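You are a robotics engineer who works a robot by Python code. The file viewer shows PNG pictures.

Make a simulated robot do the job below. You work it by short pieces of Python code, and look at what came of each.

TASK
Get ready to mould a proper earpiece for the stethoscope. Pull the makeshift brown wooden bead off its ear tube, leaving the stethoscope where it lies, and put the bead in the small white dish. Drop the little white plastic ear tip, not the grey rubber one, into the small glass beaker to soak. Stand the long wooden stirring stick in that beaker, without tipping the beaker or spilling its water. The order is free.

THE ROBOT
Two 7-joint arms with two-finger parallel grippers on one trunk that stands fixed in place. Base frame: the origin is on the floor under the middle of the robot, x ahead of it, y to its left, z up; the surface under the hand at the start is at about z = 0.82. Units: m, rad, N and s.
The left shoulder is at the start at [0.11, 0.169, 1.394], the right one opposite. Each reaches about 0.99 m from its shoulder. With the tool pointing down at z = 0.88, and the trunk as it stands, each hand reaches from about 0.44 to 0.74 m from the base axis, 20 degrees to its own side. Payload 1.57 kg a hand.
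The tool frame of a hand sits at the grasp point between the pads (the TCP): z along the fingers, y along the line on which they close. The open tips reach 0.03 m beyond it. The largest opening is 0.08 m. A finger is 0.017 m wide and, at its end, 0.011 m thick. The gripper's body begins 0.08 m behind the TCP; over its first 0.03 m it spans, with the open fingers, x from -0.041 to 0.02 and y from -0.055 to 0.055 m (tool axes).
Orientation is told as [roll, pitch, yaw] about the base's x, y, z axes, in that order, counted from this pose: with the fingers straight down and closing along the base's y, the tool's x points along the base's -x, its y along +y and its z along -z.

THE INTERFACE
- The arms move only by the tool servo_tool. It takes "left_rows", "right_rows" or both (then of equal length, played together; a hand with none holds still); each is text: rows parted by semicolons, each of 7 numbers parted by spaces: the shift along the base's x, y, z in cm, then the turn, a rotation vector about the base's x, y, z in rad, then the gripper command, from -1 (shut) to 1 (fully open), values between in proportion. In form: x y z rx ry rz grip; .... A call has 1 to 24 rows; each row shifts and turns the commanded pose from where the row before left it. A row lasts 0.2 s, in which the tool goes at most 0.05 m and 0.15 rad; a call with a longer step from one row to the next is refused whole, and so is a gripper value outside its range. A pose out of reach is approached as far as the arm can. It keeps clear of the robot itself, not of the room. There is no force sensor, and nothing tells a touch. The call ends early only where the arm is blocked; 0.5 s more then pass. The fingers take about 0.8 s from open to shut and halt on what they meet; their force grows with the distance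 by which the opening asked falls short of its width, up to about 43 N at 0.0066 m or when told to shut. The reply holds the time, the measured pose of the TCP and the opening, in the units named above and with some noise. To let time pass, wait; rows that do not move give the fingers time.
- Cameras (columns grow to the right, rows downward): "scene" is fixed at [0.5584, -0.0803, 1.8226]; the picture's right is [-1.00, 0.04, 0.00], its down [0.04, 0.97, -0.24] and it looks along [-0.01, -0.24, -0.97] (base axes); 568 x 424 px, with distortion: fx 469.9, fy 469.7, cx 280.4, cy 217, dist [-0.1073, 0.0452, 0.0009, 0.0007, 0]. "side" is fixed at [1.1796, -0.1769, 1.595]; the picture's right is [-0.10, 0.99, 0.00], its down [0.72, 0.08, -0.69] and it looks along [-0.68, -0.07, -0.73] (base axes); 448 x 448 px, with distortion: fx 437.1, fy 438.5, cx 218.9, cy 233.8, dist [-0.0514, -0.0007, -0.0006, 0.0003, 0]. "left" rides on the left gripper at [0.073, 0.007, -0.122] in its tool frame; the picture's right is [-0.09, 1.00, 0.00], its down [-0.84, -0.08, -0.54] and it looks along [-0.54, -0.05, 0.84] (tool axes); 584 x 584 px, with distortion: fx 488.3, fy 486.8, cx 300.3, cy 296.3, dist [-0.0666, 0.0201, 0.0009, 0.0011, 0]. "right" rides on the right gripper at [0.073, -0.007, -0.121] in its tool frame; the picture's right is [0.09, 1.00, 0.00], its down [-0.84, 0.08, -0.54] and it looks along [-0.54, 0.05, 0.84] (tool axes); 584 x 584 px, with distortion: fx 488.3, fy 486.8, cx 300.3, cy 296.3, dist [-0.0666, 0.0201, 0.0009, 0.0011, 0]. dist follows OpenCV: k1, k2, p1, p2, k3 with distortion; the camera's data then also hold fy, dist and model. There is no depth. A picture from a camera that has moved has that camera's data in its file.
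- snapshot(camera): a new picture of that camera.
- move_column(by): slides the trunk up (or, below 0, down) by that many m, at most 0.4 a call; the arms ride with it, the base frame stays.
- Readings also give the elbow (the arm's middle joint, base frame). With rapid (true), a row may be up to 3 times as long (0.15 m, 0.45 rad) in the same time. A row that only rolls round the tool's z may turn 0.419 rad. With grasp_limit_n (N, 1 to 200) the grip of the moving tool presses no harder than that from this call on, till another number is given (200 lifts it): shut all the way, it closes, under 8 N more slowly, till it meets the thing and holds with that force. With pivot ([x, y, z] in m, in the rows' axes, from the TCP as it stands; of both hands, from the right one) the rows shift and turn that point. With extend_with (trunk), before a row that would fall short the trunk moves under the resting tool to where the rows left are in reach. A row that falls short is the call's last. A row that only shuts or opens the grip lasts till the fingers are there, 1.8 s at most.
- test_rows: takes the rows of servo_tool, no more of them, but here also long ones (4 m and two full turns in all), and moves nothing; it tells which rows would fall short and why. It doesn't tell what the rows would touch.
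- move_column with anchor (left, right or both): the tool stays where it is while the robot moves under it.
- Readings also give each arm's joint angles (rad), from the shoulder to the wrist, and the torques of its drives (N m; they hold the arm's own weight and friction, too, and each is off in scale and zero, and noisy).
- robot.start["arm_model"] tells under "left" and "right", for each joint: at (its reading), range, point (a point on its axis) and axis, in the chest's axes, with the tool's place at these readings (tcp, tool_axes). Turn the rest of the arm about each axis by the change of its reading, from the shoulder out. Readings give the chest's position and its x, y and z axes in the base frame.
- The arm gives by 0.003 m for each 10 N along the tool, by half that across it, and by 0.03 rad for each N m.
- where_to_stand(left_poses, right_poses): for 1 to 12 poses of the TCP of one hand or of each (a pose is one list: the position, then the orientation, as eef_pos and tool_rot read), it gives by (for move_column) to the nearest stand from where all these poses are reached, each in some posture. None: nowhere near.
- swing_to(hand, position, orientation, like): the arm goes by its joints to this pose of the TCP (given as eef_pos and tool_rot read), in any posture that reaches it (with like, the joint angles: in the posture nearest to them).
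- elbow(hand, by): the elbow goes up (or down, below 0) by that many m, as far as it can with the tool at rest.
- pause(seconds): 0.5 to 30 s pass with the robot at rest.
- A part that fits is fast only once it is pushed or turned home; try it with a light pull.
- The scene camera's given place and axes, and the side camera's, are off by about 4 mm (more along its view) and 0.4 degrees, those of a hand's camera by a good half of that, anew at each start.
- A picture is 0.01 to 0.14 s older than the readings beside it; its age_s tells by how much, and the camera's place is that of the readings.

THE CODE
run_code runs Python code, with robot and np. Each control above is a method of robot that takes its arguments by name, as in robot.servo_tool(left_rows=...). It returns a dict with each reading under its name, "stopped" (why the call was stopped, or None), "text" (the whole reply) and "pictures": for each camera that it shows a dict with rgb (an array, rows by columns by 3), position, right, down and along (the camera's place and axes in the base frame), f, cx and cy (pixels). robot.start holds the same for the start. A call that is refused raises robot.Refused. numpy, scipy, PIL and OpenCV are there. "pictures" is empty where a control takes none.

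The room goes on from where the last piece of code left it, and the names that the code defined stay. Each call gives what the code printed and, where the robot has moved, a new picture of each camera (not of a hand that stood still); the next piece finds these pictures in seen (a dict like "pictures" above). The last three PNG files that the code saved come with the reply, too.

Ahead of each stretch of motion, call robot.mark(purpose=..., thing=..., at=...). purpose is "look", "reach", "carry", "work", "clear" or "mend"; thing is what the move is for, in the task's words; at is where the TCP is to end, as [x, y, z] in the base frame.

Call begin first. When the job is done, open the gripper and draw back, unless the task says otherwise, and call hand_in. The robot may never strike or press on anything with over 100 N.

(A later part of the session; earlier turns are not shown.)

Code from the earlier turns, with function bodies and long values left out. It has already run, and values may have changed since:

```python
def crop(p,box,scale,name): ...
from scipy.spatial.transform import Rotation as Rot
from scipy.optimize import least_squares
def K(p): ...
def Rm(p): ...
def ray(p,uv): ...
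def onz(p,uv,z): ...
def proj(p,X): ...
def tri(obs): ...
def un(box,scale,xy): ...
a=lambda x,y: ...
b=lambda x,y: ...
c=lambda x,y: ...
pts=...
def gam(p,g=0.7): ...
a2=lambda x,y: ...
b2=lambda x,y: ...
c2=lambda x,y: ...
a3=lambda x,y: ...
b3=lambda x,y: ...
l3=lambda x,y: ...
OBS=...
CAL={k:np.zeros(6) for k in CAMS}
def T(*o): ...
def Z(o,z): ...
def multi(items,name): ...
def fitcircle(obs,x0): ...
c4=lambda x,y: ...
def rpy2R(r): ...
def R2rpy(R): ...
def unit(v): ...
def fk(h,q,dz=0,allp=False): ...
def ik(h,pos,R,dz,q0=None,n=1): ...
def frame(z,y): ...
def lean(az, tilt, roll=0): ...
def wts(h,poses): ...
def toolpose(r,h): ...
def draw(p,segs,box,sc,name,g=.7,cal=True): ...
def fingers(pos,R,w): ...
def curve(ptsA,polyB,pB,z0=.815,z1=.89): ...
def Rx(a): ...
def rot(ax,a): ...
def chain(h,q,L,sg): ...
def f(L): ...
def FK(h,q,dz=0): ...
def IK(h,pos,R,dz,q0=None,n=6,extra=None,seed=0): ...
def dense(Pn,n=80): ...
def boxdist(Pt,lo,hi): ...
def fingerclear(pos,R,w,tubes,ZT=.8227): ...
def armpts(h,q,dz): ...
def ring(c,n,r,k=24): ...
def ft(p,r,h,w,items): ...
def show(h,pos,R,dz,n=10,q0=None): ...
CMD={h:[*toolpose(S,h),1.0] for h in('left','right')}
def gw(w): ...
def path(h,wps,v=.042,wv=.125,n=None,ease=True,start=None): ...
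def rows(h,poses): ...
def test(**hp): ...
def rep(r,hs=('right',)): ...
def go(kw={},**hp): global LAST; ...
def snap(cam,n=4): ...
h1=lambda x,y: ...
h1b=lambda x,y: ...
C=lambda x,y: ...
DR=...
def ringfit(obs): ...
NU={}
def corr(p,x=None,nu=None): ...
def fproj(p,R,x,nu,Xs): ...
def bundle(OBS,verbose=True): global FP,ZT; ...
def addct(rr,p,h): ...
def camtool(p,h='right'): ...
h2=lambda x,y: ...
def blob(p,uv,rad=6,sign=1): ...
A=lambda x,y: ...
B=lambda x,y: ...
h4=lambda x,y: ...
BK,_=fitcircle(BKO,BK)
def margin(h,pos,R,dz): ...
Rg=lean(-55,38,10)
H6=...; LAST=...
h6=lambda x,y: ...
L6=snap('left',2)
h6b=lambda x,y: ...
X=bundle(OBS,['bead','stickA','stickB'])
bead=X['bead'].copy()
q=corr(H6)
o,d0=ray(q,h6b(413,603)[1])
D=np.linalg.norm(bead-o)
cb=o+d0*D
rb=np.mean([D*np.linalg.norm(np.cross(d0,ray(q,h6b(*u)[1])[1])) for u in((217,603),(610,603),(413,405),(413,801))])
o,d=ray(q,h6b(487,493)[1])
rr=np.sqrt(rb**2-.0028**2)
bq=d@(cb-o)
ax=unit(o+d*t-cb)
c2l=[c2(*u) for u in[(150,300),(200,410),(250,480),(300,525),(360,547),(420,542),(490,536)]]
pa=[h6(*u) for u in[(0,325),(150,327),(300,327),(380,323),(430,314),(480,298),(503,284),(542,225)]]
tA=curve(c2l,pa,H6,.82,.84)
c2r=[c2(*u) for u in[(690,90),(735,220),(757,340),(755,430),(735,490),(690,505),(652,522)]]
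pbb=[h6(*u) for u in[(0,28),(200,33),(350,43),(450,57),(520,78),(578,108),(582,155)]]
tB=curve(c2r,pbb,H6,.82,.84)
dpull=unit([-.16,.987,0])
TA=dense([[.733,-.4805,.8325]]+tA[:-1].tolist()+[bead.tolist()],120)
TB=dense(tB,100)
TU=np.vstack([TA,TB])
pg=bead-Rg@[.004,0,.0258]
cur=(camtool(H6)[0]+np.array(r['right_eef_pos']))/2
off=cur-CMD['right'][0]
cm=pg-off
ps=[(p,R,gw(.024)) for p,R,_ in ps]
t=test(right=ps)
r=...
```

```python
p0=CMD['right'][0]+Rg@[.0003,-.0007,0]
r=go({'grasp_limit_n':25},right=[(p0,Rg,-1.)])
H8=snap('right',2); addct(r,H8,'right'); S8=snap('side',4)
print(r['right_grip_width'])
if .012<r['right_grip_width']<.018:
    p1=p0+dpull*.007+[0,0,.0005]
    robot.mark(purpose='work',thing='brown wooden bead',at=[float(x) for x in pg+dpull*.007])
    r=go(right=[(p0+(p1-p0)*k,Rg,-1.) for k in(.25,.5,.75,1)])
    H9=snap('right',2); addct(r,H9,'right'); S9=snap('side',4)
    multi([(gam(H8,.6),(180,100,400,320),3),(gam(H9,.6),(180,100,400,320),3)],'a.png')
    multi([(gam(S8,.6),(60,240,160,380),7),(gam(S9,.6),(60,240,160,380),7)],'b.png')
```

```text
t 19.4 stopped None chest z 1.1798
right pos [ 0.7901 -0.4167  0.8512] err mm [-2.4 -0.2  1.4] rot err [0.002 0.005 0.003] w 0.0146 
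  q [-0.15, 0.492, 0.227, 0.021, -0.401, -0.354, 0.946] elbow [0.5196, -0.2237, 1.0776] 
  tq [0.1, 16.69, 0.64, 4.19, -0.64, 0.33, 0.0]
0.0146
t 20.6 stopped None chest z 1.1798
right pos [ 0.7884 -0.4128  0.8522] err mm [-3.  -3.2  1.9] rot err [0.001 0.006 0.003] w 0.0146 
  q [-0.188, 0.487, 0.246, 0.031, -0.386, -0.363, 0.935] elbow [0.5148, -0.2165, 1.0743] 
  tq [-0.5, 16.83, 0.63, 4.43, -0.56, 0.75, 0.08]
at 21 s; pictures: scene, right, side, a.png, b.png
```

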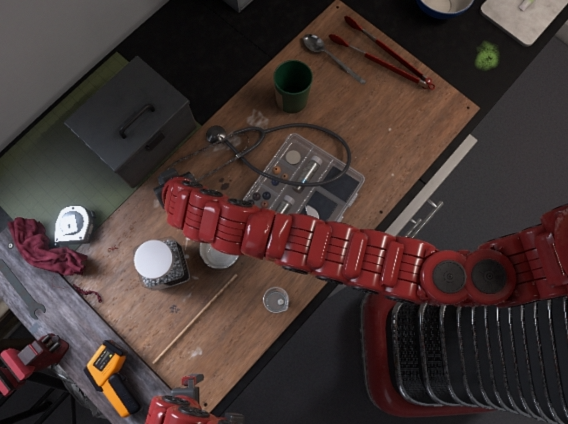

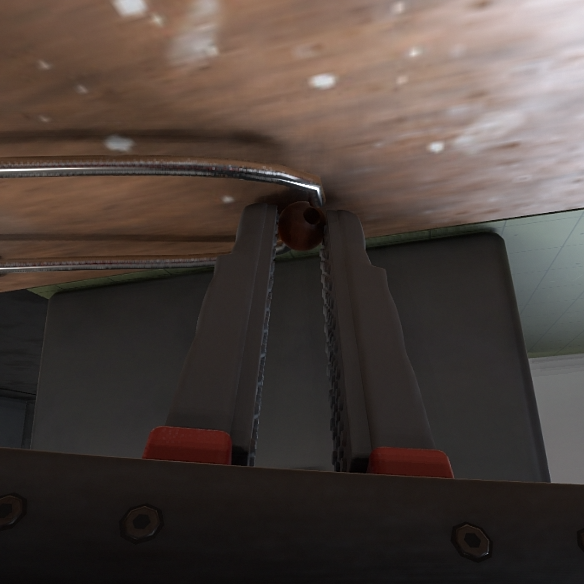

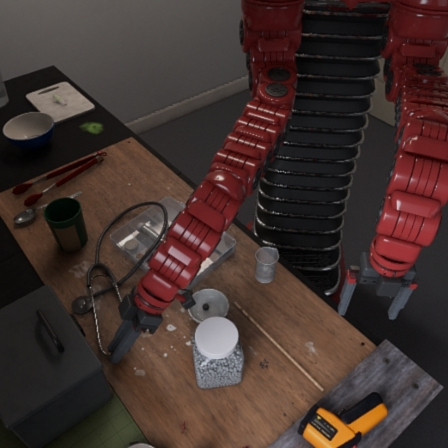

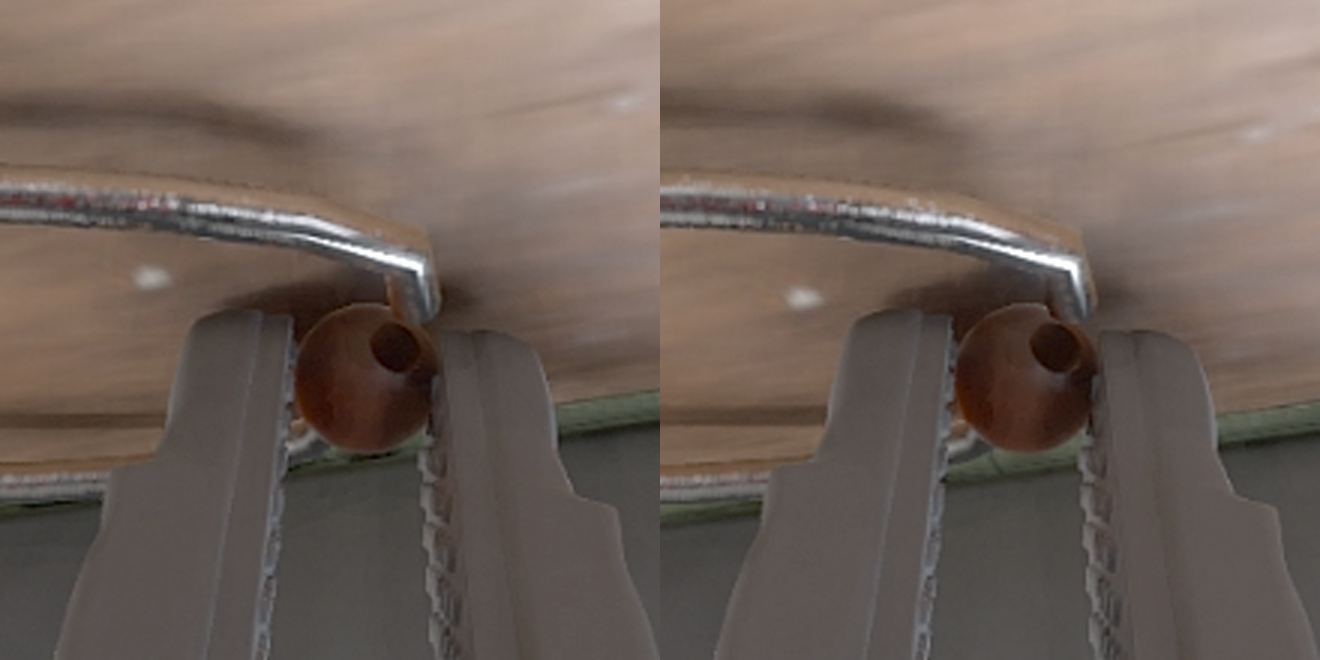

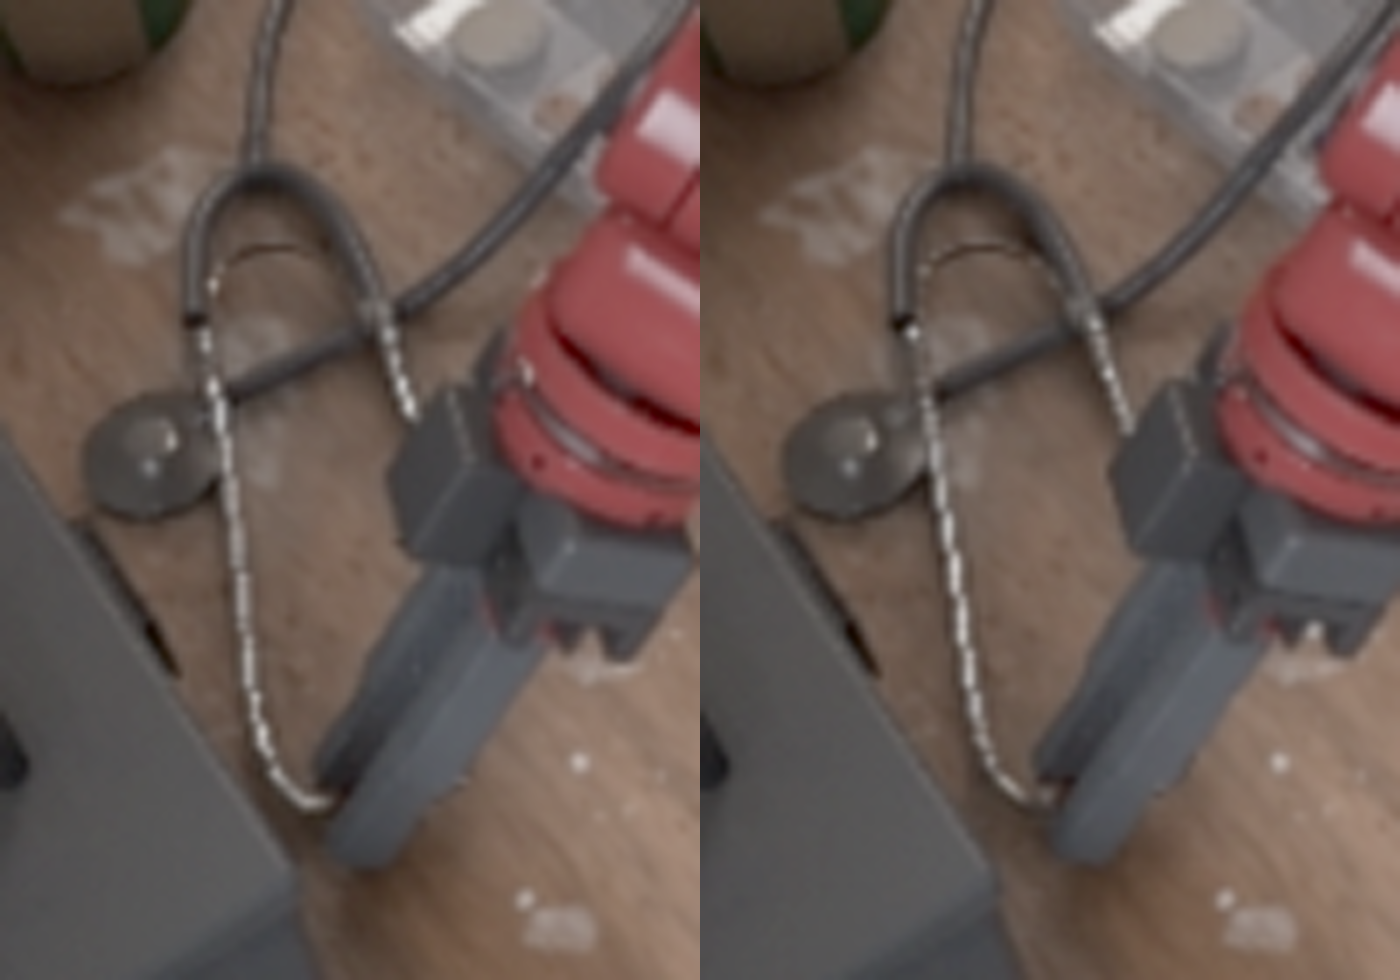

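```python
r=robot.snapshot(camera='right'); H9b=dict(r['pictures']['right']); H9b['cam']='right'
print(camtool(H8)[0],camtool(H9)[0],camtool(H9b)[0])
Bpts={'ferrule':np.array([.636,-.465,.838]),'B3':np.array([.662,-.448,.835]),'B2':np.array([.70,-.428,.832])}
pr=pg+dpull*.007
for dz in(-.13,-.18,-.24):
    sr=[q for tgt in ([.5,-.3,1.5],[.4,-.6,1.3]) for e,q in IK('right',pr,Rg,dz,n=1,q0=LAST['right_joint angles'],extra=lambda nd:.004*(nd[8]-tgt)) if e<.002]
    for k,pt in Bpts.items():
        row=[]
        for lt in(55,62,70):
            RL=lean(-49,lt,180); pl=pt+[0,0,.005]-RL[:,2]*.03
            sol=IK('left',pl,RL,dz,n=3,extra=lambda nd:[.002*(nd[8][2]-.9)]); sl=[q for e,q in sol if e<.002]
            ds=[np.linalg.norm(armpts('left',a_,dz)[:,None]-armpts('right',b_,dz)[None],axis=2).min() for a_ in sl for b_ in sr]
            row.append((lt,'gap %.3f'%max(ds) if ds else 'short %.3f'%sol[0][0]))
        print(dz,k,row)
```

```text
[ 0.7897 -0.4176  0.8505] [ 0.7881 -0.412   0.8532] [ 0.7881 -0.412   0.8532]
-0.13 ferrule [(55, 'gap 0.115'), (62, 'gap 0.136'), (70, 'gap 0.178')]
-0.13 B3 [(55, 'gap 0.106'), (62, 'gap 0.156'), (70, 'gap 0.186')]
-0.13 B2 [(55, 'short 0.007'), (62, 'gap 0.139'), (70, 'gap 0.154')]
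-0.18 ferrule [(55, 'gap 0.104'), (62, 'gap 0.126'), (70, 'gap 0.156')]
-0.18 B3 [(55, 'gap 0.088'), (62, 'gap 0.148'), (70, 'gap 0.186')]
-0.18 B2 [(55, 'gap 0.103'), (62, 'gap 0.139'), (70, 'gap 0.154')]
-0.24 ferrule [(55, 'gap 0.077'), (62, 'gap 0.098'), (70, 'gap 0.125')]
-0.24 B3 [(55, 'gap 0.057'), (62, 'gap 0.102'), (70, 'gap 0.152')]
-0.24 B2 [(55, 'gap 0.068'), (62, 'gap 0.112'), (70, 'gap 0.154')]
at 21 s; pictures: none, as the robot has not moved
```

```python
TAx=TA[np.linalg.norm(TA-bead,axis=1)>.0075]
def fdist(Pl,s,w):
    # distance of tool-frame points to finger s (box with a cut outer tip corner)
    y=s*Pl[:,1]-w/2; lo=np.array([-.0085,0,-.05]); hi=np.array([.0085,.011,.03])
    Q=np.c_[Pl[:,0],y,Pl[:,2]]; return boxdist(Q,lo,hi)
def pinch(R,bx,bz,s1):
    # bead centre at tool (bx,*,0.03+bz); finger s1 is behind the bead
    off=np.hypot(max(abs(bx)-.0085,0),max(bz,0)); 
    if off>.006: return None
    yb=np.sqrt(.008**2-off**2)
    # coordinates with the pad of finger 1 at 0, growing toward finger 2
    Bl=(TB-bead)@R+[bx,0,.03+bz]; yB=-s1*Bl[:,1]+yb
    ex=np.hypot(np.maximum(np.abs(Bl[:,0])-.0085,0),np.maximum(Bl[:,2]-.03,0)); ok=ex<.0024
    if not ok.any(): return None
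    reach=np.where(ok,yB+np.sqrt(np.maximum(.0024**2-ex**2,0)),-1); i=reach.argmax(); w0=reach[i]
    pos=bead-R@[bx,s1*(w0/2-yb),.03+bz]
    inside=np.minimum(.0085-np.abs(Bl[:,0]),.03-Bl[:,2])[reach>w0-.003].max()
    Al=(TAx-pos)@R; dA=min(fdist(Al,s1,w0+2*e).min() for e in(0,.003))-.0024
    zt=fingerclear(pos,R,w0+.006,TU,ZT)[0]
    cp=np.array([np.clip(bx,-.0085,.0085),s1*w0/2,min(.03+bz,.03)]); n=unit(bead-(pos+R@cp))
    return dict(w0=w0,pos=pos,inside=inside,dA=dA,zt=zt,n=n,ang=np.degrees(np.arccos(n@dpull)),cB=TB[i],line=np.degrees(np.arccos(abs(unit(TB[i]-(pos+R@cp))@R[:,1]))))
res=[]
for az in(-20,-12,-5,2,9):
  for tilt in(32,36,40):
    for roll in range(-35,36,5):
        R=lean(az,tilt,roll)
        for bx in np.arange(-.008,.0121,.001):
            for bz in np.arange(-.001,.0051,.0005):
                o=pinch(R,bx,bz,-1)
                if o and o['inside']>.0025 and o['dA']>.0005 and o['zt']>.0008 and o['w0']>.033: res.append((o['ang'],az,tilt,roll,bx,bz,o))
print(len(res))
for az in(-20,-12,-5,2,9):
  for tilt in(32,36,40):
    rr=sorted([x for x in res if x[1]==az and x[2]==tilt],key=lambda x:x[0]-2500*min(x[6]['inside'],.005))[:1]
    for a_,az_,t_,ro,bx,bz,o in rr: print(az_,t_,ro,'bx %.1f bz %.1f ang %.0f w0 %.1f in %.1f dA %.1f zt %.1f line %.0f'%(bx*1e3,bz*1e3,a_,o['w0']*1e3,o['inside']*1e3,o['dA']*1e3,o['zt']*1e3,o['line']),o['n'],'reach %.0f'%margin('right',o['pos']+dpull*.006,lean(az_,t_,ro),-.13))
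```

```text
1391
-20 32 -20 bx 0.0 bz 4.0 ang 45 w0 33.1 in 2.6 dA 4.0 zt 0.9 line 24 [ 0.2913  0.76   -0.581 ] reach 30
-12 32 -5 bx -4.0 bz 1.0 ang 22 w0 33.6 in 4.0 dA 0.5 zt 0.9 line 28 [ 0.1986  0.9683 -0.1518] reach 30
-12 36 -5 bx -2.0 bz 1.0 ang 23 w0 33.4 in 2.6 dA 0.7 zt 1.1 line 28 [ 0.2089  0.9661 -0.152 ] reach 30
-12 40 -5 bx -2.0 bz 2.0 ang 30 w0 33.2 in 3.2 dA 1.8 zt 1.1 line 28 [ 0.2945  0.9235 -0.2458] reach 30
-5 32 -10 bx -2.0 bz 2.5 ang 26 w0 36.4 in 5.5 dA 0.7 zt 1.3 line 23 [ 0.1071  0.9297 -0.3524] reach 30
-5 36 -10 bx -1.0 bz 2.5 ang 27 w0 36.3 in 5.1 dA 0.8 zt 0.9 line 23 [ 0.1316  0.9275 -0.3498] reach 30
-5 40 -5 bx -2.0 bz 2.5 ang 28 w0 35.3 in 4.8 dA 0.9 zt 1.4 line 25 [ 0.2194  0.9307 -0.2926] reach 30
2 32 -20 bx 5.0 bz 2.5 ang 26 w0 39.4 in 4.7 dA 1.0 zt 1.1 line 15 [-0.141   0.8883 -0.4372] reach 28
2 36 -15 bx 5.0 bz 2.5 ang 24 w0 38.3 in 3.4 dA 0.8 zt 2.1 line 16 [-0.0472  0.9165 -0.3973] reach 30
2 40 -15 bx 6.0 bz 2.0 ang 21 w0 38.2 in 2.9 dA 0.6 zt 1.5 line 16 [-0.0639  0.9336 -0.3526] reach 30
9 32 -20 bx 8.0 bz 1.5 ang 23 w0 40.8 in 3.6 dA 0.5 zt 1.5 line 13 [-0.3277  0.8826 -0.337 ] reach 21
9 36 -20 bx 8.0 bz 2.0 ang 24 w0 40.8 in 4.1 dA 0.9 zt 1.0 line 14 [-0.2618  0.8797 -0.3969] reach 30
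9 40 -15 bx 7.0 bz 2.5 ang 23 w0 39.8 in 3.9 dA 0.5 zt 2.2 line 14 [-0.1312  0.9082 -0.3974] reach 30
at 21 s; pictures: none, as the robot has not moved
```

```python
def handpts(pos,R,w):
    L=[[x,y,z] for x in(-.022,.02) for y in(-.056,.056) for z in(-.08,-.125)]+[[-.041,y,z] for y in(-.025,.025) for z in(-.08,-.125)]
    L+=[[x,s*(w/2+t),z] for x in(-.0085,.0085) for s in(1,-1) for t,z in((0,.03),(.011,.03),(.016,.005),(.022,-.07))]
    L+=[[.073+x,-.007+y,-.125+z] for x in(-.018,.018) for y in(-.02,.02) for z in(-.02,.02)]
    L+=[[.04*np.cos(t),.04*np.sin(t),z] for t in np.arange(0,6.28,.785) for z in(-.14,-.2)]
    return pos+np.array(L)@R.T
tb1=T(a2(299,567),b2(513,690))[0]; tb2=T(a2(598,287),b2(240,270))[0]; tu=unit(np.r_[(tb2-tb1)[:2],0]); tn=np.array([tu[1],-tu[0],0]); print(tb1,tb2,tn)
JAR=T(*pts['jarlid'])[0]
def clear(Pt):
    Q=np.c_[(Pt-tb1)@tu,(Pt-tb1)@tn,Pt[:,2]]
    dtb=boxdist(Q,np.array([0,-.16,.8]),np.array([.212,.006,.947])).min()
    dj=np.hypot(np.maximum(np.linalg.norm(Pt[:,:2]-JAR[:2],axis=1)-.055,0),np.maximum(Pt[:,2]-.94,0)).min()
    db=np.hypot(np.maximum(np.linalg.norm(Pt[:,:2]-BK[:2],axis=1)-.028,0),np.maximum(Pt[:,2]-.891,0)).min()
    dd=np.hypot(np.maximum(np.linalg.norm(Pt[:,:2]-DR[:2],axis=1)-.043,0),np.maximum(Pt[:,2]-.852,0)).min()
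    return np.round([dtb,dj,db,dd,Pt[:,2].min()-ZT],3)
Rp=lean(0,35,-16); o=pinch(Rp,.0035,.0024,-1); print(o)
disp=np.array([-.002,.006,0])
pp=o['pos']+disp; hovp=pp+[-.006,0,.018]
c0=CMD['right'][0]
ps=[(c0+[0,0,-.001],Rg,gw(.022))]
ps+=path('right',[(c0+[-.005,.005,.02],lean(-50,37,8),gw(.026)),(hovp-off+[0,0,.004],lean(-18,35,-8),gw(.045)),(hovp-off,Rp,gw(.045))],v=.012,start=ps[0])
for p_,R_,g_ in ps: print(p_,round((g_+1)*40),clear(handpts(p_+off,R_,(g_+1)*.04)))
print('final',clear(handpts(pp,Rp,.045)))
print(test(right=ps+[(pp-off,Rp,gw(.045))]))
```

```text
[ 0.8769 -0.4002  0.9399] [ 0.727  -0.5472  0.9437] [-0.6999  0.7143  0.    ]
{'w0': np.float64(0.03835548116504782), 'pos': array([ 0.7795, -0.4152,  0.8548]), 'inside': np.float64(0.004207718407861904), 'dA': np.float64(0.00032817152753524545), 'zt': np.float64(0.0010524987417980247), 'n': array([-0.0433,  0.917 , -0.3966]), 'ang': np.float64(24.202767736433724), 'cB': array([ 0.7801, -0.4015,  0.8307]), 'line': np.float64(17.50337749083365)}
[ 0.7914 -0.4096  0.8493] 22 [ 0.018  0.03   0.159  0.025 -0.001]
[ 0.7903 -0.4083  0.8547] 23 [0.02  0.03  0.158 0.031 0.005]
[ 0.7884 -0.4059  0.8643] 24 [0.024 0.033 0.158 0.041 0.014]
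[ 0.7856 -0.4047  0.871 ] 27 [0.028 0.038 0.16  0.05  0.021]
[ 0.7833 -0.405   0.8725] 30 [0.032 0.043 0.16  0.052 0.023]
[ 0.781  -0.4057  0.8737] 33 [0.032 0.049 0.161 0.054 0.025]
[ 0.7788 -0.4065  0.8747] 35 [0.03  0.055 0.166 0.059 0.026]
[ 0.7769 -0.4073  0.8753] 38 [0.028 0.062 0.175 0.067 0.026]
[ 0.7755 -0.408   0.8757] 41 [0.025 0.069 0.186 0.078 0.026]
[ 0.7748 -0.4084  0.8759] 44 [0.023 0.071 0.199 0.091 0.025]
[ 0.7747 -0.4084  0.8758] 45 [0.021 0.073 0.213 0.091 0.024]
[ 0.7747 -0.4084  0.8751] 45 [0.019 0.077 0.218 0.091 0.023]
[ 0.7747 -0.4084  0.8738] 45 [0.018 0.081 0.221 0.092 0.021]
[ 0.7747 -0.4084  0.8725] 45 [0.018 0.085 0.224 0.093 0.019]
[ 0.7747 -0.4084  0.8719] 45 [0.018 0.087 0.226 0.094 0.018]
final [0.014 0.085 0.224 0.083 0.   ]
every row is in reach
at 21 s; pictures: scene, side
```

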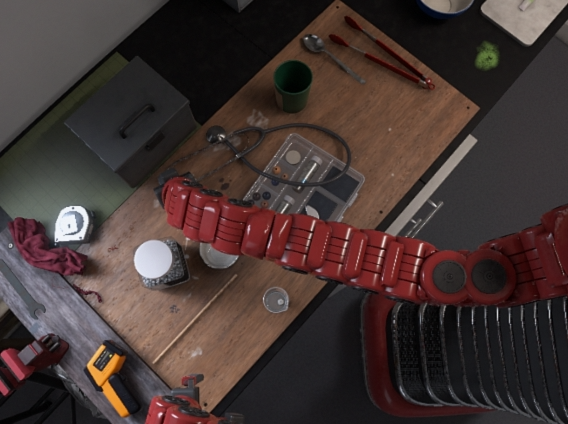

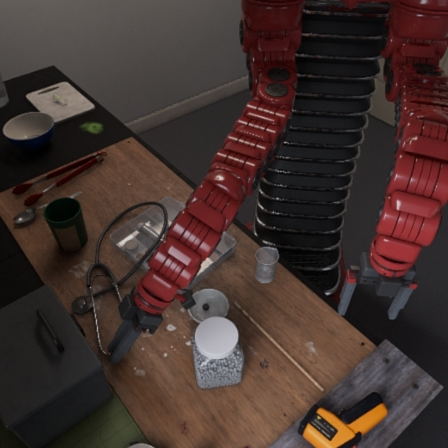

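```python
ps[0]=(c0,Rg,gw(.022))
robot.mark(purpose='reach',thing='brown wooden bead',at=[float(x) for x in pp])
r=go(right=ps)
H10=snap('right'); addct(r,H10,'right'); S10=snap('side',6)
YP=np.array([.576,-.526,.823])
def swing(Pn,ang): return (Pn-YP)@rot(2,ang).T+YP
ang=.0065/.243
draw(H10,[swing(TA,ang),swing(TB,ang),(ring(swing(bead,ang),bead-H10['position'],.008),(255,255,0))],(130,60,470,320),3,'a.png',g=.65)
draw(S10,[swing(TA,ang),swing(TB,ang),(ring(swing(bead,ang),bead-S10['position'],.008),(255,255,0))],(70,300,170,380),10,'b.png',g=.65)
```

```text
t 25.4 stopped None chest z 1.1913
right pos [ 0.7722 -0.4115  0.8729] err mm [-2.5 -3.1  1. ] rot err [0.005 0.003 0.003] w 0.0447 
  q [-0.269, 0.539, 0.49, -0.026, 0.41, -0.351, -1.126] elbow [0.4691, -0.2964, 1.1222] 
  tq [0.63, 12.99, -0.44, 3.68, 0.67, 0.39, 0.05]
at 25 s; pictures: scene, right, side, a.png, b.png
```

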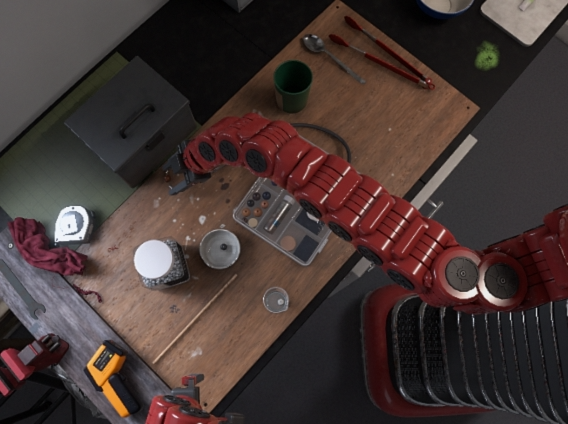

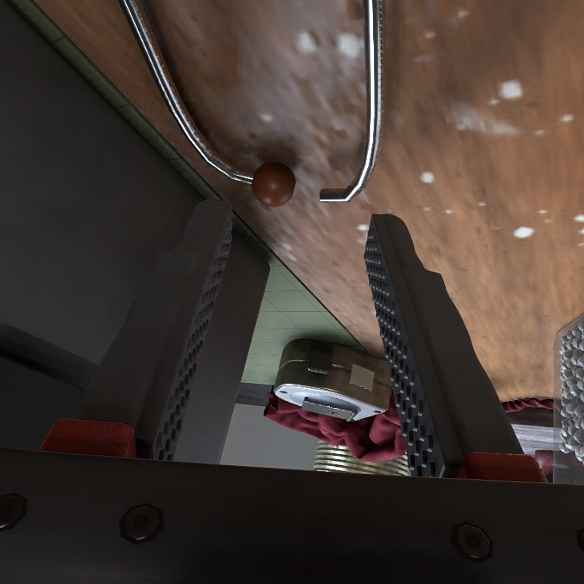

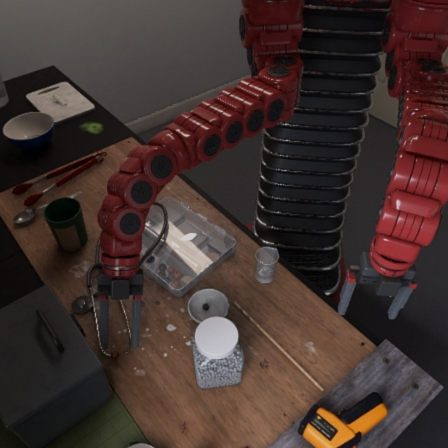

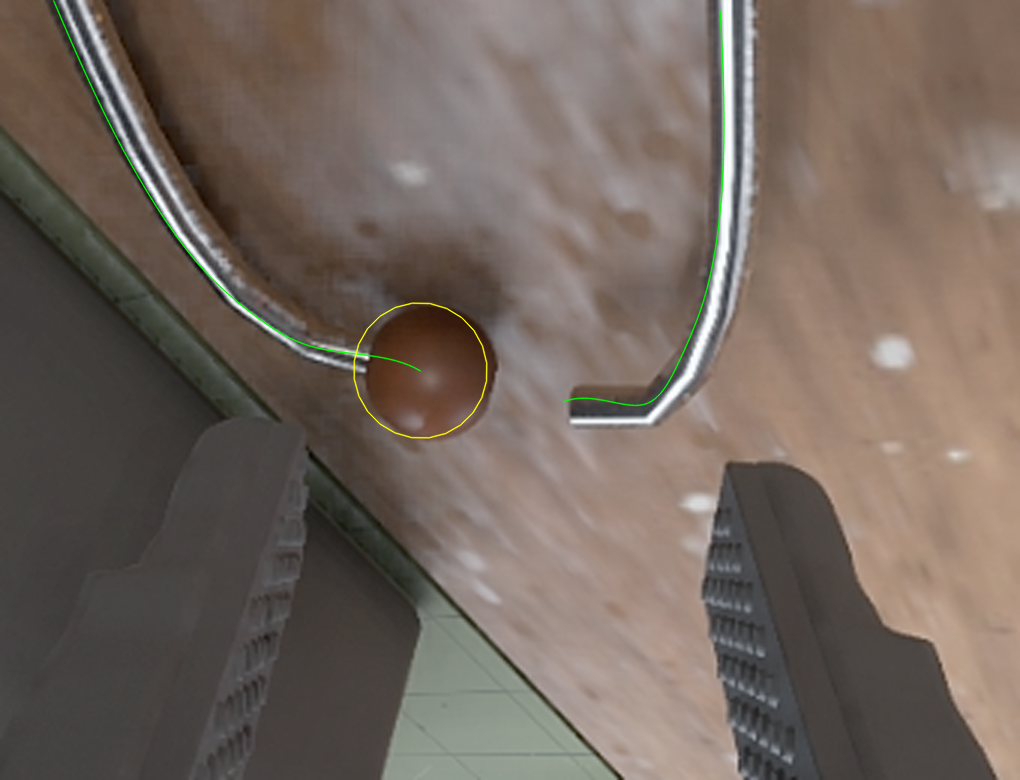

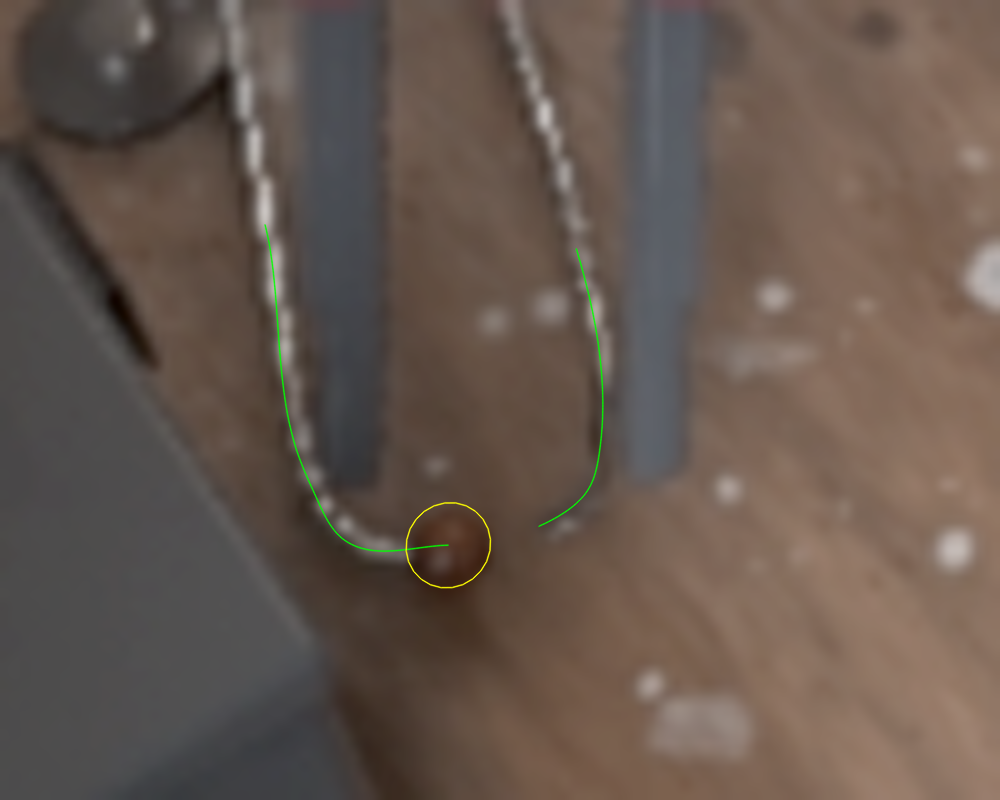

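```python
h10=lambda x,y:(H10,un((130,60),3,(x,y))); s10=lambda x,y:(S10,un((70,300),10,(x,y)))
for n,rad in(('s9',9),('s6',11),('s3',15),('s2',14),('s8',14)):
    uv=proj(corr(H10),X[n]); b_=blob(H10,uv,rad); b_=blob(H10,b_,rad); print(n,uv,np.round(b_,1))
    if np.linalg.norm(uv-b_)<6: OBS[n][1].append((H10,b_))
OBS['bead2']=(0,[h10(431,372),s10(453,545)])
X=bundle(OBS,['bead','bead2','s9','s6','s3','s2','s8'])
b2_=Z(h10(431,372),X['bead'][2]); print('bead on table',b2_)
ang=np.arctan2(*(b2_-YP)[1::-1])-np.arctan2(*(X['bead']-YP)[1::-1]); print('swing deg',np.degrees(ang))
def sw(Pn): return (Pn-X['bead'])@rot(2,ang).T+b2_
def unsw(p):
    q=dict(corr(p)); Rz=rot(2,-ang); q['position']=Rz@(q['position']-b2_)+X['bead']
    for k in('right','down','along'): q[k]=Rz@q[k]
    return q
def curve2(pA,uvsA,pB,uvsB,z0=.82,z1=.84):
    out=[]; pb=np.array(uvsB)
    for uvA in uvsA:
        Xs=np.array([onz(pA,uvA,z) for z in np.linspace(z0,z1,101)]); uv=proj(pB,Xs); dd=[]
        for i in range(len(pb)-1):
            d=pb[i+1]-pb[i]; t=np.clip((uv-pb[i])@d/(d@d),0,1); dd.append(np.linalg.norm(uv-pb[i]-t[:,None]*d,axis=1))
        dd=np.min(dd,0); i=dd.argmin(); out.append(Xs[i]); print(Xs[i],round(dd[i],2))
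    return np.array(out)
uA=[h10(*u)[1] for u in[(80,5),(130,120),(185,220),(240,295),(305,343),(366,358)]]
uB=[h10(*u)[1] for u in[(738,20),(736,150),(732,250),(716,325),(690,378),(650,405),(572,405)]]
pa=[h6(*u)[1] for u in[(-100,323),(0,325),(150,327),(300,327),(380,323),(430,314),(480,298),(503,284),(542,225)]]
pbb=[h6(*u)[1] for u in[(0,28),(200,33),(350,43),(450,57),(520,78),(578,108),(582,155)]]
tA=curve2(unsw(H10),uA,corr(H6),pa); tB=curve2(unsw(H10),uB,corr(H6),pbb)
```

```text
s9 [264.101 119.512] [266.6 117.2]
s6 [424.5255 179.4788] [427.6 177.3]
s3 [508.8478  91.513 ] [511.2  90.1]
s2 [521.3268 233.9845] [523.3 232. ]
s8 [302.8546  44.1086] [305.7  42.9]
ZT 0.8197 +- 0.0007 FP [ 0.008  0.001  0.03  -0.   ] cost 44.31088232772312
scene [-0.0005  0.0007  0.0031 -0.0028  0.002   0.001 ]
side [-0.0001 -0.     -0.0012  0.0019 -0.0013 -0.0017]
left [ 0.0007  0.0011  0.0033 -0.0003  0.0078 -0.0006]
right [ 0.0005  0.0013  0.0036 -0.0007 -0.0011 -0.0007]
nu [ 0.     -0.      0.0001  0.0003  0.0008 -0.0003]
nu [ 0.0002  0.0002 -0.0001 -0.0006  0.0002  0.    ]
nu [ 0.0003 -0.0004 -0.0004  0.0008  0.0002  0.0009]
nu [-0.0001  0.0002  0.0004 -0.0005  0.     -0.0001]
nu [-0.     -0.      0.0002  0.0001 -0.0003 -0.0008]
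nu [-0.0004  0.0003  0.0001 -0.0005 -0.0006 -0.    ]
nu [-0.0003 -0.0002 -0.0002  0.0003 -0.0005 -0.0001]
s2 [ 0.7806 -0.3252  0.8196] [[0.1, -0.2], [0.0, 0.1], [0.3, 0.1], [0.1, -0.1], [-0.0, 0.3]]
s3 [ 0.729  -0.3724  0.8197] [[-0.0, -0.1], [-0.0, 0.1], [0.2, 0.2], [0.1, -0.1]]
s6 [ 0.7728 -0.3721  0.8196] [[0.1, -0.1], [-0.0, -0.2], [0.3, 0.1], [0.1, -0.4], [-0.5, 0.3]]
s8 [ 0.7416 -0.4277  0.8197] [[-0.0, 0.3], [-0.3, 0.0], [0.5, 0.3], [-0.0, -0.2]]
s9 [ 0.7744 -0.4306  0.8195] [[0.0, -0.1], [0.1, -0.1], [0.3, 0.2], [-0.1, -0.0], [-0.2, 0.2]]
bead [ 0.7978 -0.4272  0.8279] [[0.1, 0.6], [-0.2, 0.2], [0.3, 0.2], [-0.4, 0.3]]
bead2 [ 0.7953 -0.4204  0.8284] [[0.2, 0.0], [-0.1, -0.0]]
bead on table [ 0.796  -0.4204  0.8279]
swing deg 1.6261666041930898
[ 0.7562 -0.4696  0.8318] 0.06
[ 0.7698 -0.4646  0.8308] 0.04
[ 0.7822 -0.4581  0.8306] 0.03
[ 0.7932 -0.451   0.8296] 0.02
[ 0.7935 -0.4423  0.8328] 0.0
[ 0.7986 -0.4351  0.8284] 0.08
[ 0.7322 -0.4156  0.8316] 0.04
[ 0.7454 -0.4099  0.8312] 0.1
[ 0.7574 -0.405   0.8312] 0.08
[ 0.7687 -0.4019  0.831 ] 0.15
[ 0.7781 -0.4009  0.8312] 0.3
[ 0.7865 -0.4026  0.8302] 0.11
[ 0.7929 -0.4104  0.8292] 0.15
at 25 s; pictures: none, as the robot has not moved
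```

```python
b2_=np.array([.7957,-.4204,.828])
TA=sw(dense([[.733,-.4795,.8322],[.7562,-.4700,.8312],[.77,-.4652,.8305],[.783,-.4592,.830],[.7935,-.4512,.8293],[.7994,-.4425,.8285],[.7991,-.4352,.8282],X['bead']],120))
TB=sw(dense(tB,100)); bead=b2_.copy(); dpull=rot(2,ang)@dpull; TU=np.vstack([TA,TB]); TAx=TA[np.linalg.norm(TA-bead,axis=1)>.0075]
for bx in(.002,.0035,.005):
    for bz in(.002,.0025,.003):
        o=pinch(Rp,bx,bz,-1); print(bx,bz,'ang %.0f w0 %.1f in %.1f dA %.1f zt %.1f line %.0f'%(o['ang'],o['w0']*1e3,o['inside']*1e3,o['dA']*1e3,o['zt']*1e3,o['line']),o['n'])
def besttool(p,h='right'):
    # tool pose from the refined camera pose, with the mount error taken out again
    nu=NU.get(tuple(np.round(p['position'],4)),np.zeros(6)); return camtool(corr(p,np.zeros(6),nu),h)
pos,R=besttool(H10); off=pos-CMD['right'][0]; print('off',off,Rot.from_matrix(R@Rp.T).as_rotvec())
o=pinch(Rp,.0035,.0026,-1); pp=o['pos']; cm=pp-off
ps=path('right',[(cm+[-.002,0,.006],Rp,gw(.045)),(cm,Rp,gw(.045))],v=.008)
print(len(ps),pp,test(right=ps))
```

```text
0.002 0.002 ang 22 w0 38.9 in 4.6 dA -2.1 zt -0.1 line 22 [-0.0752  0.9307 -0.3579]
0.002 0.0025 ang 25 w0 38.7 in 4.6 dA -1.8 zt 0.3 line 21 [-0.0352  0.9131 -0.4062]
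0.002 0.003 ang 29 w0 38.6 in 4.6 dA -1.4 zt 0.7 line 21 [ 0.0058  0.8911 -0.4537]
0.0035 0.002 ang 22 w0 38.4 in 3.8 dA -1.4 zt 0.8 line 19 [-0.0752  0.9307 -0.3579]
0.0035 0.0025 ang 25 w0 38.3 in 3.8 dA -1.0 zt 1.2 line 19 [-0.0352  0.9131 -0.4062]
0.0035 0.003 ang 29 w0 38.1 in 3.8 dA -0.6 zt 1.6 line 18 [ 0.0058  0.8911 -0.4537]
0.005 0.002 ang 22 w0 37.8 in 2.6 dA -0.7 zt 1.7 line 17 [-0.0752  0.9307 -0.3579]
0.005 0.0025 ang 25 w0 37.6 in 2.6 dA -0.2 zt 2.1 line 16 [-0.0352  0.9131 -0.4062]
0.005 0.003 ang 29 w0 37.5 in 2.6 dA 0.2 zt 2.5 line 16 [ 0.0058  0.8911 -0.4537]
off [-0.003  -0.0007  0.0004] [0.0055 0.002  0.003 ]
4 [ 0.7771 -0.4083  0.8548] every row is in reach
at 25 s; pictures: scene, side
```

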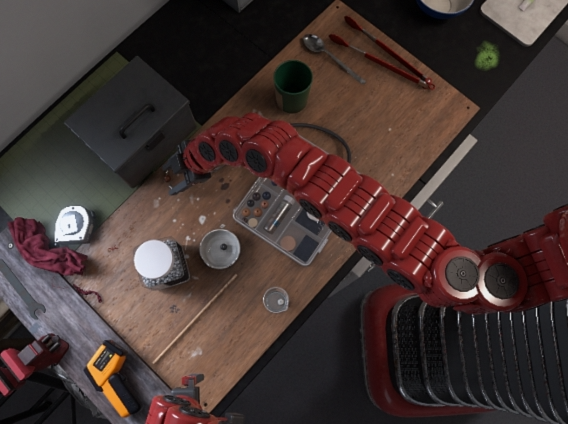

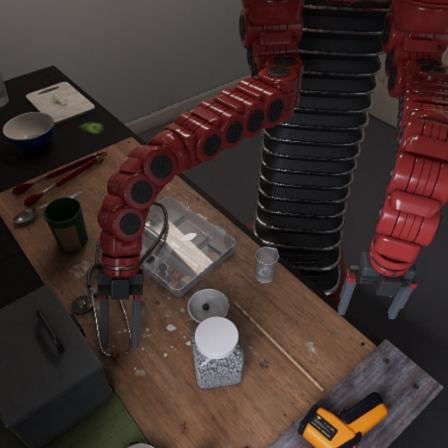

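```python
res=[]
for az in(-4,0,3,6):
  for tilt in(33,36,40):
    for roll in (-12,-16,-20,-24):
        R=lean(az,tilt,roll)
        for bx in np.arange(.001,.0091,.001):
            for bz in (.002,.0025,.003,.0035):
                o=pinch(R,bx,bz,-1)
                if o and o['inside']>.003 and o['dA']>-.0002 and o['zt']>.0008: res.append((o['ang'],az,tilt,roll,bx,bz,o))
for a_,az_,t_,ro,bx,bz,o in sorted(res,key=lambda x:x[0]-2000*x[6]['inside']-2000*x[6]['dA'])[:12]: print(az_,t_,ro,'bx %.1f bz %.1f ang %.0f w0 %.1f in %.1f dA %.1f zt %.1f line %.0f'%(bx*1e3,bz*1e3,a_,o['w0']*1e3,o['inside']*1e3,o['dA']*1e3,o['zt']*1e3,o['line']),o['n'])
```

```text
3 33 -20 bx 6.0 bz 2.0 ang 23 w0 39.7 in 3.1 dA -0.1 zt 0.9 line 16 [-0.189   0.9012 -0.39  ]
6 40 -16 bx 6.0 bz 2.5 ang 25 w0 39.7 in 3.4 dA 0.1 zt 1.3 line 18 [-0.0952  0.9081 -0.4077]
6 36 -16 bx 6.0 bz 2.5 ang 24 w0 39.5 in 3.2 dA 0.1 zt 2.2 line 16 [-0.1234  0.9052 -0.4067]
6 33 -20 bx 6.0 bz 2.5 ang 26 w0 40.7 in 3.6 dA 0.2 zt 1.1 line 16 [-0.195  0.877 -0.439]
0 33 -20 bx 5.0 bz 2.5 ang 26 w0 38.8 in 3.5 dA 0.4 zt 1.0 line 17 [-0.1023  0.8926 -0.439 ]
6 36 -20 bx 7.0 bz 2.5 ang 26 w0 40.3 in 3.4 dA 0.3 zt 1.0 line 17 [-0.172   0.8795 -0.4438]
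3 33 -20 bx 6.0 bz 2.5 ang 26 w0 39.5 in 3.1 dA 0.4 zt 1.3 line 16 [-0.1489  0.8861 -0.439 ]
6 33 -20 bx 5.0 bz 3.0 ang 29 w0 40.9 in 4.2 dA 0.5 zt 1.0 line 17 [-0.1524  0.8599 -0.4872]
6 40 -16 bx 5.0 bz 3.0 ang 28 w0 39.9 in 4.1 dA -0.0 zt 0.9 line 19 [-0.0481  0.891  -0.4515]
6 40 -16 bx 6.0 bz 3.0 ang 28 w0 39.5 in 3.4 dA 0.5 zt 1.6 line 17 [-0.0481  0.891  -0.4515]
6 36 -16 bx 6.0 bz 3.0 ang 28 w0 39.4 in 3.2 dA 0.5 zt 2.6 line 15 [-0.0795  0.8877 -0.4536]
6 33 -16 bx 5.0 bz 3.0 ang 27 w0 39.7 in 3.4 dA 0.1 zt 2.7 line 15 [-0.1032  0.8852 -0.4537]
at 25 s; pictures: none, as the robot has not moved
```

```python
Rp=lean(1,33,-20); o=pinch(Rp,.005,.0024,-1); print(o); pp=o['pos']; cm=pp-off
ps=path('right',[(cm+[-.002,0,.006],Rp,gw(.045)),(cm,Rp,gw(.045))],v=.008)
t=test(right=ps); print(len(ps),t,clear(handpts(pp,Rp,.045)))
def refpose(p,names,rads):
    # refine a hand picture's pose on known table spots
    NU.pop(tuple(np.round(p['position'],4)),None); ob=[]
    for n,rad in zip(names,rads):
        uv=proj(corr(p),X[n])
        if not(rad+8<uv[0]<576-rad and rad+8<uv[1]<576-rad): continue
        b_=blob(p,uv,rad); b_=blob(p,b_,rad)
        if np.linalg.norm(uv-b_)<8: ob.append((n,np.array(b_)))
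    Xs=np.array([X[n] for n,_ in ob]); uv=np.array([u for _,u in ob]); R=Rm(p)
    s=least_squares(lambda nu:np.r_[((fproj(p,R,CAL[p['cam']],nu,Xs)-uv)/.7).ravel(),nu/np.r_[[.0007]*3,[.0015]*3]],np.zeros(6),loss='soft_l1',x_scale=.001)
    NU[tuple(np.round(p['position'],4))]=s.x; print('ref',[n for n,_ in ob],s.x,np.round(s.fun[:-6]*.7,1))
SP=(['s9','s6','s3','s2','s8','s7','s16'],[10,12,16,15,15,10,10])
if t.startswith('every'):
    r=go(right=ps)
    H11=snap('right'); addct(r,H11,'right'); refpose(H11,*SP); pos,R=besttool(H11); print(pos,pp,'bead in tool',R.T@(bead-pos))
    draw(H11,[TA,TB,(ring(bead,bead-H11['position'],.008),(255,255,0))],(170,120,430,310),4,'a.png',g=.6)
    S11=snap('side',6); crop(gam(S11,.6),(80,310,160,380),12,'b.png')
```

```text
{'w0': np.float64(0.039217569492844516), 'pos': array([ 0.7783, -0.4077,  0.8555]), 'inside': np.float64(0.0035721027908726596), 'dA': np.float64(0.00022496619740884367), 'zt': np.float64(0.0008132047984759083), 'n': array([-0.1259,  0.8943, -0.4293]), 'ang': np.float64(25.56897062721356), 'cB': array([ 0.7764, -0.3946,  0.8313]), 'line': np.float64(17.22936024316012)}
4 every row is in reach [0.014 0.084 0.227 0.086 0.   ]
t 26.6 stopped None chest z 1.1913
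right pos [ 0.7796 -0.4082  0.8564] err mm [-1.7 -1.2  1.3] rot err [-0.001  0.005 -0.004] w 0.0447 
  q [-0.161, 0.517, 0.407, -0.009, 0.407, -0.361, -1.124] elbow [0.4829, -0.3007, 1.1043] 
  tq [0.54, 14.41, 0.12, 4.14, 0.7, 0.32, 0.02]
ref ['s9', 's6', 's2', 's7'] [ 0.0018 -0.0005 -0.0003  0.0005  0.0007 -0.    ] [ 0.2  0.5 -0.1 -0.3  1.   0.3 -0.9 -1.5]
[ 0.7792 -0.408   0.8561] [ 0.7783 -0.4077  0.8555] bead in tool [ 0.0056 -0.0114  0.0325]
at 27 s; pictures: scene, right, side, a.png, b.png
```

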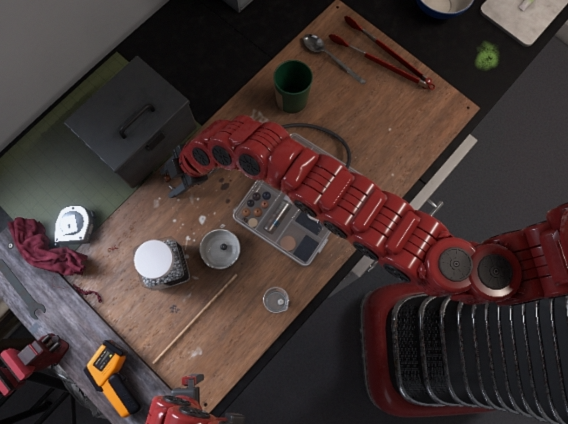

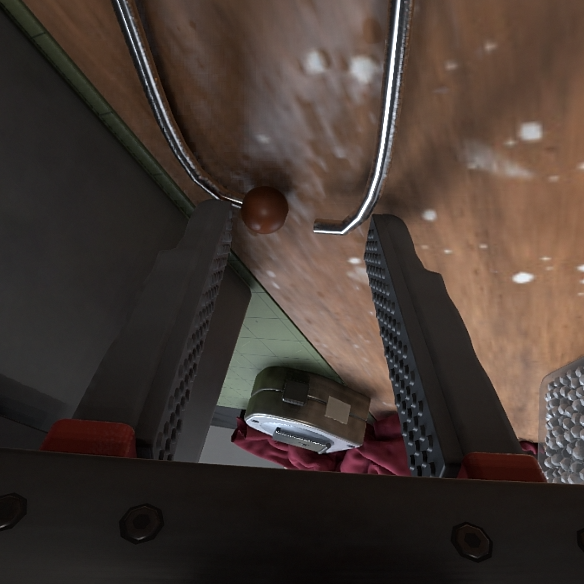

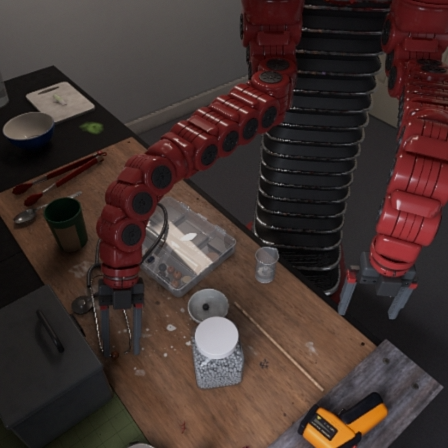

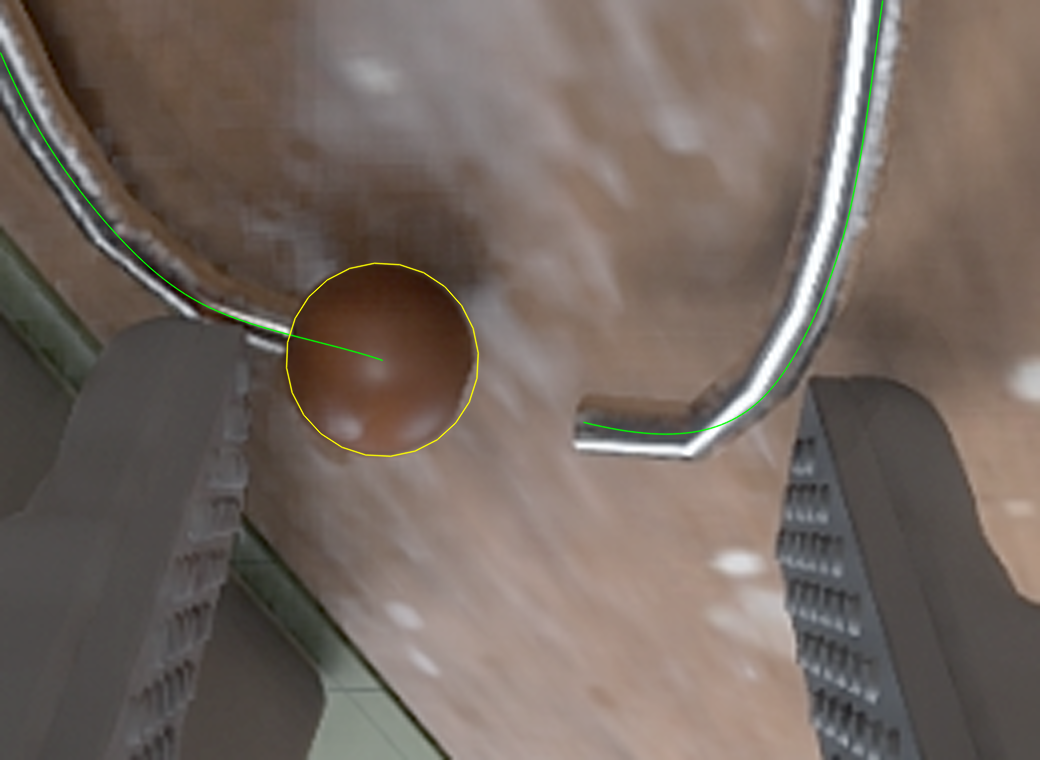

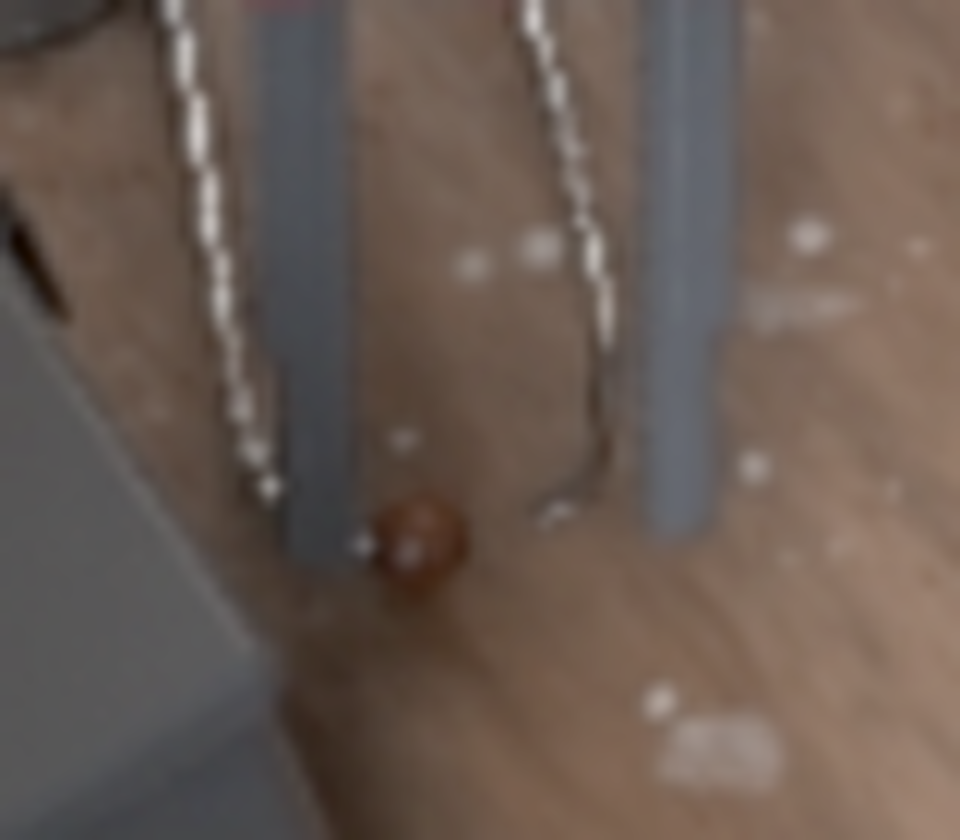

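```python
Bl=(TB-pos)@R; print(np.round(Bl[55::4]*1000,1))
i=np.argmin(np.abs(Bl[:,0]-.0085)+1*(Bl[:,2]>.03)); tB_=unit(Bl[i+1]-Bl[i-1]); nB=unit(np.cross(tB_,[0,0,1.])); bl=R.T@(bead-pos)
cA=np.array([bl[0],bl[1]-np.sqrt(.008**2-(bl[2]-.03)**2),.03]); ln=unit(Bl[i]-cA)
print('edge crossing',Bl[i]*1000,'normal',nB,'line',ln,'angle B',np.degrees(np.arccos(abs(nB@ln))),'angle bead',np.degrees(np.arccos(unit(bl-cA)@ln)),'line vs bore',np.degrees(np.arccos((R@ln)@dpull)))
Al=(TA-pos)@R; print(np.round(Al[70::5]*1000,1))
```

```text
[[20.3 20.  13.1]
 [17.9 19.8 14.5]
 [15.6 19.5 15.9]
 [13.3 19.  17.2]
 [11.1 18.3 18.7]
 [ 9.1 17.4 20.3]
 [ 7.2 16.3 22.1]
 [ 5.7 14.9 23.8]
 [ 4.4 13.2 25.4]
 [ 3.6 11.1 26.8]
 [ 3.2  8.5 27.9]
 [ 3.3  5.6 28.6]]
edge crossing [ 8.6006 17.1659 20.7719] normal [-0.4859  0.874   0.    ] line [ 0.0797  0.9659 -0.2462] angle B 36.3383152120209 angle bead 32.56457086996117 line vs bore 18.286429530674784
[[ 26.2 -37.7  23.3]
 [ 23.  -36.6  25.2]
 [ 19.9 -35.2  27. ]
 [ 16.8 -33.5  28.8]
 [ 13.7 -31.5  30.6]
 [ 10.9 -29.   32.1]
 [  8.8 -26.   33. ]
 [  7.6 -22.3  33.2]
 [  6.9 -18.3  32.9]
 [  6.3 -14.4  32.5]]
at 27 s; pictures: none, as the robot has not moved
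```

```python
robot.mark(purpose='work',thing='brown wooden bead',at=[float(x) for x in pp])
c0=CMD['right'][0]
r=go(right=[(c0,Rp,gw(w)) for w in(.0405,.037,.0335)])
H12=snap('right',3); addct(r,H12,'right')
multi([(gam(H11,.6),(190,140,410,290),3),(gam(H12,.6),(190,140,410,290),3)],'a.png')
S12=snap('side',6); crop(gam(S12,.6),(80,310,160,380),12,'b.png')
```

```text
t 27.7 stopped None chest z 1.1912
right pos [ 0.7793 -0.4078  0.8561] err mm [-2.  -0.8  1. ] rot err [ 0.001 -0.001 -0.004] w 0.0332 
  q [-0.171, 0.515, 0.415, -0.009, 0.417, -0.36, -1.134] elbow [0.4832, -0.3018, 1.1044] 
  tq [-0.19, 14.12, 0.37, 3.9, 0.6, 0.28, -0.01]
at 28 s; pictures: scene, right, side, a.png, b.png
```

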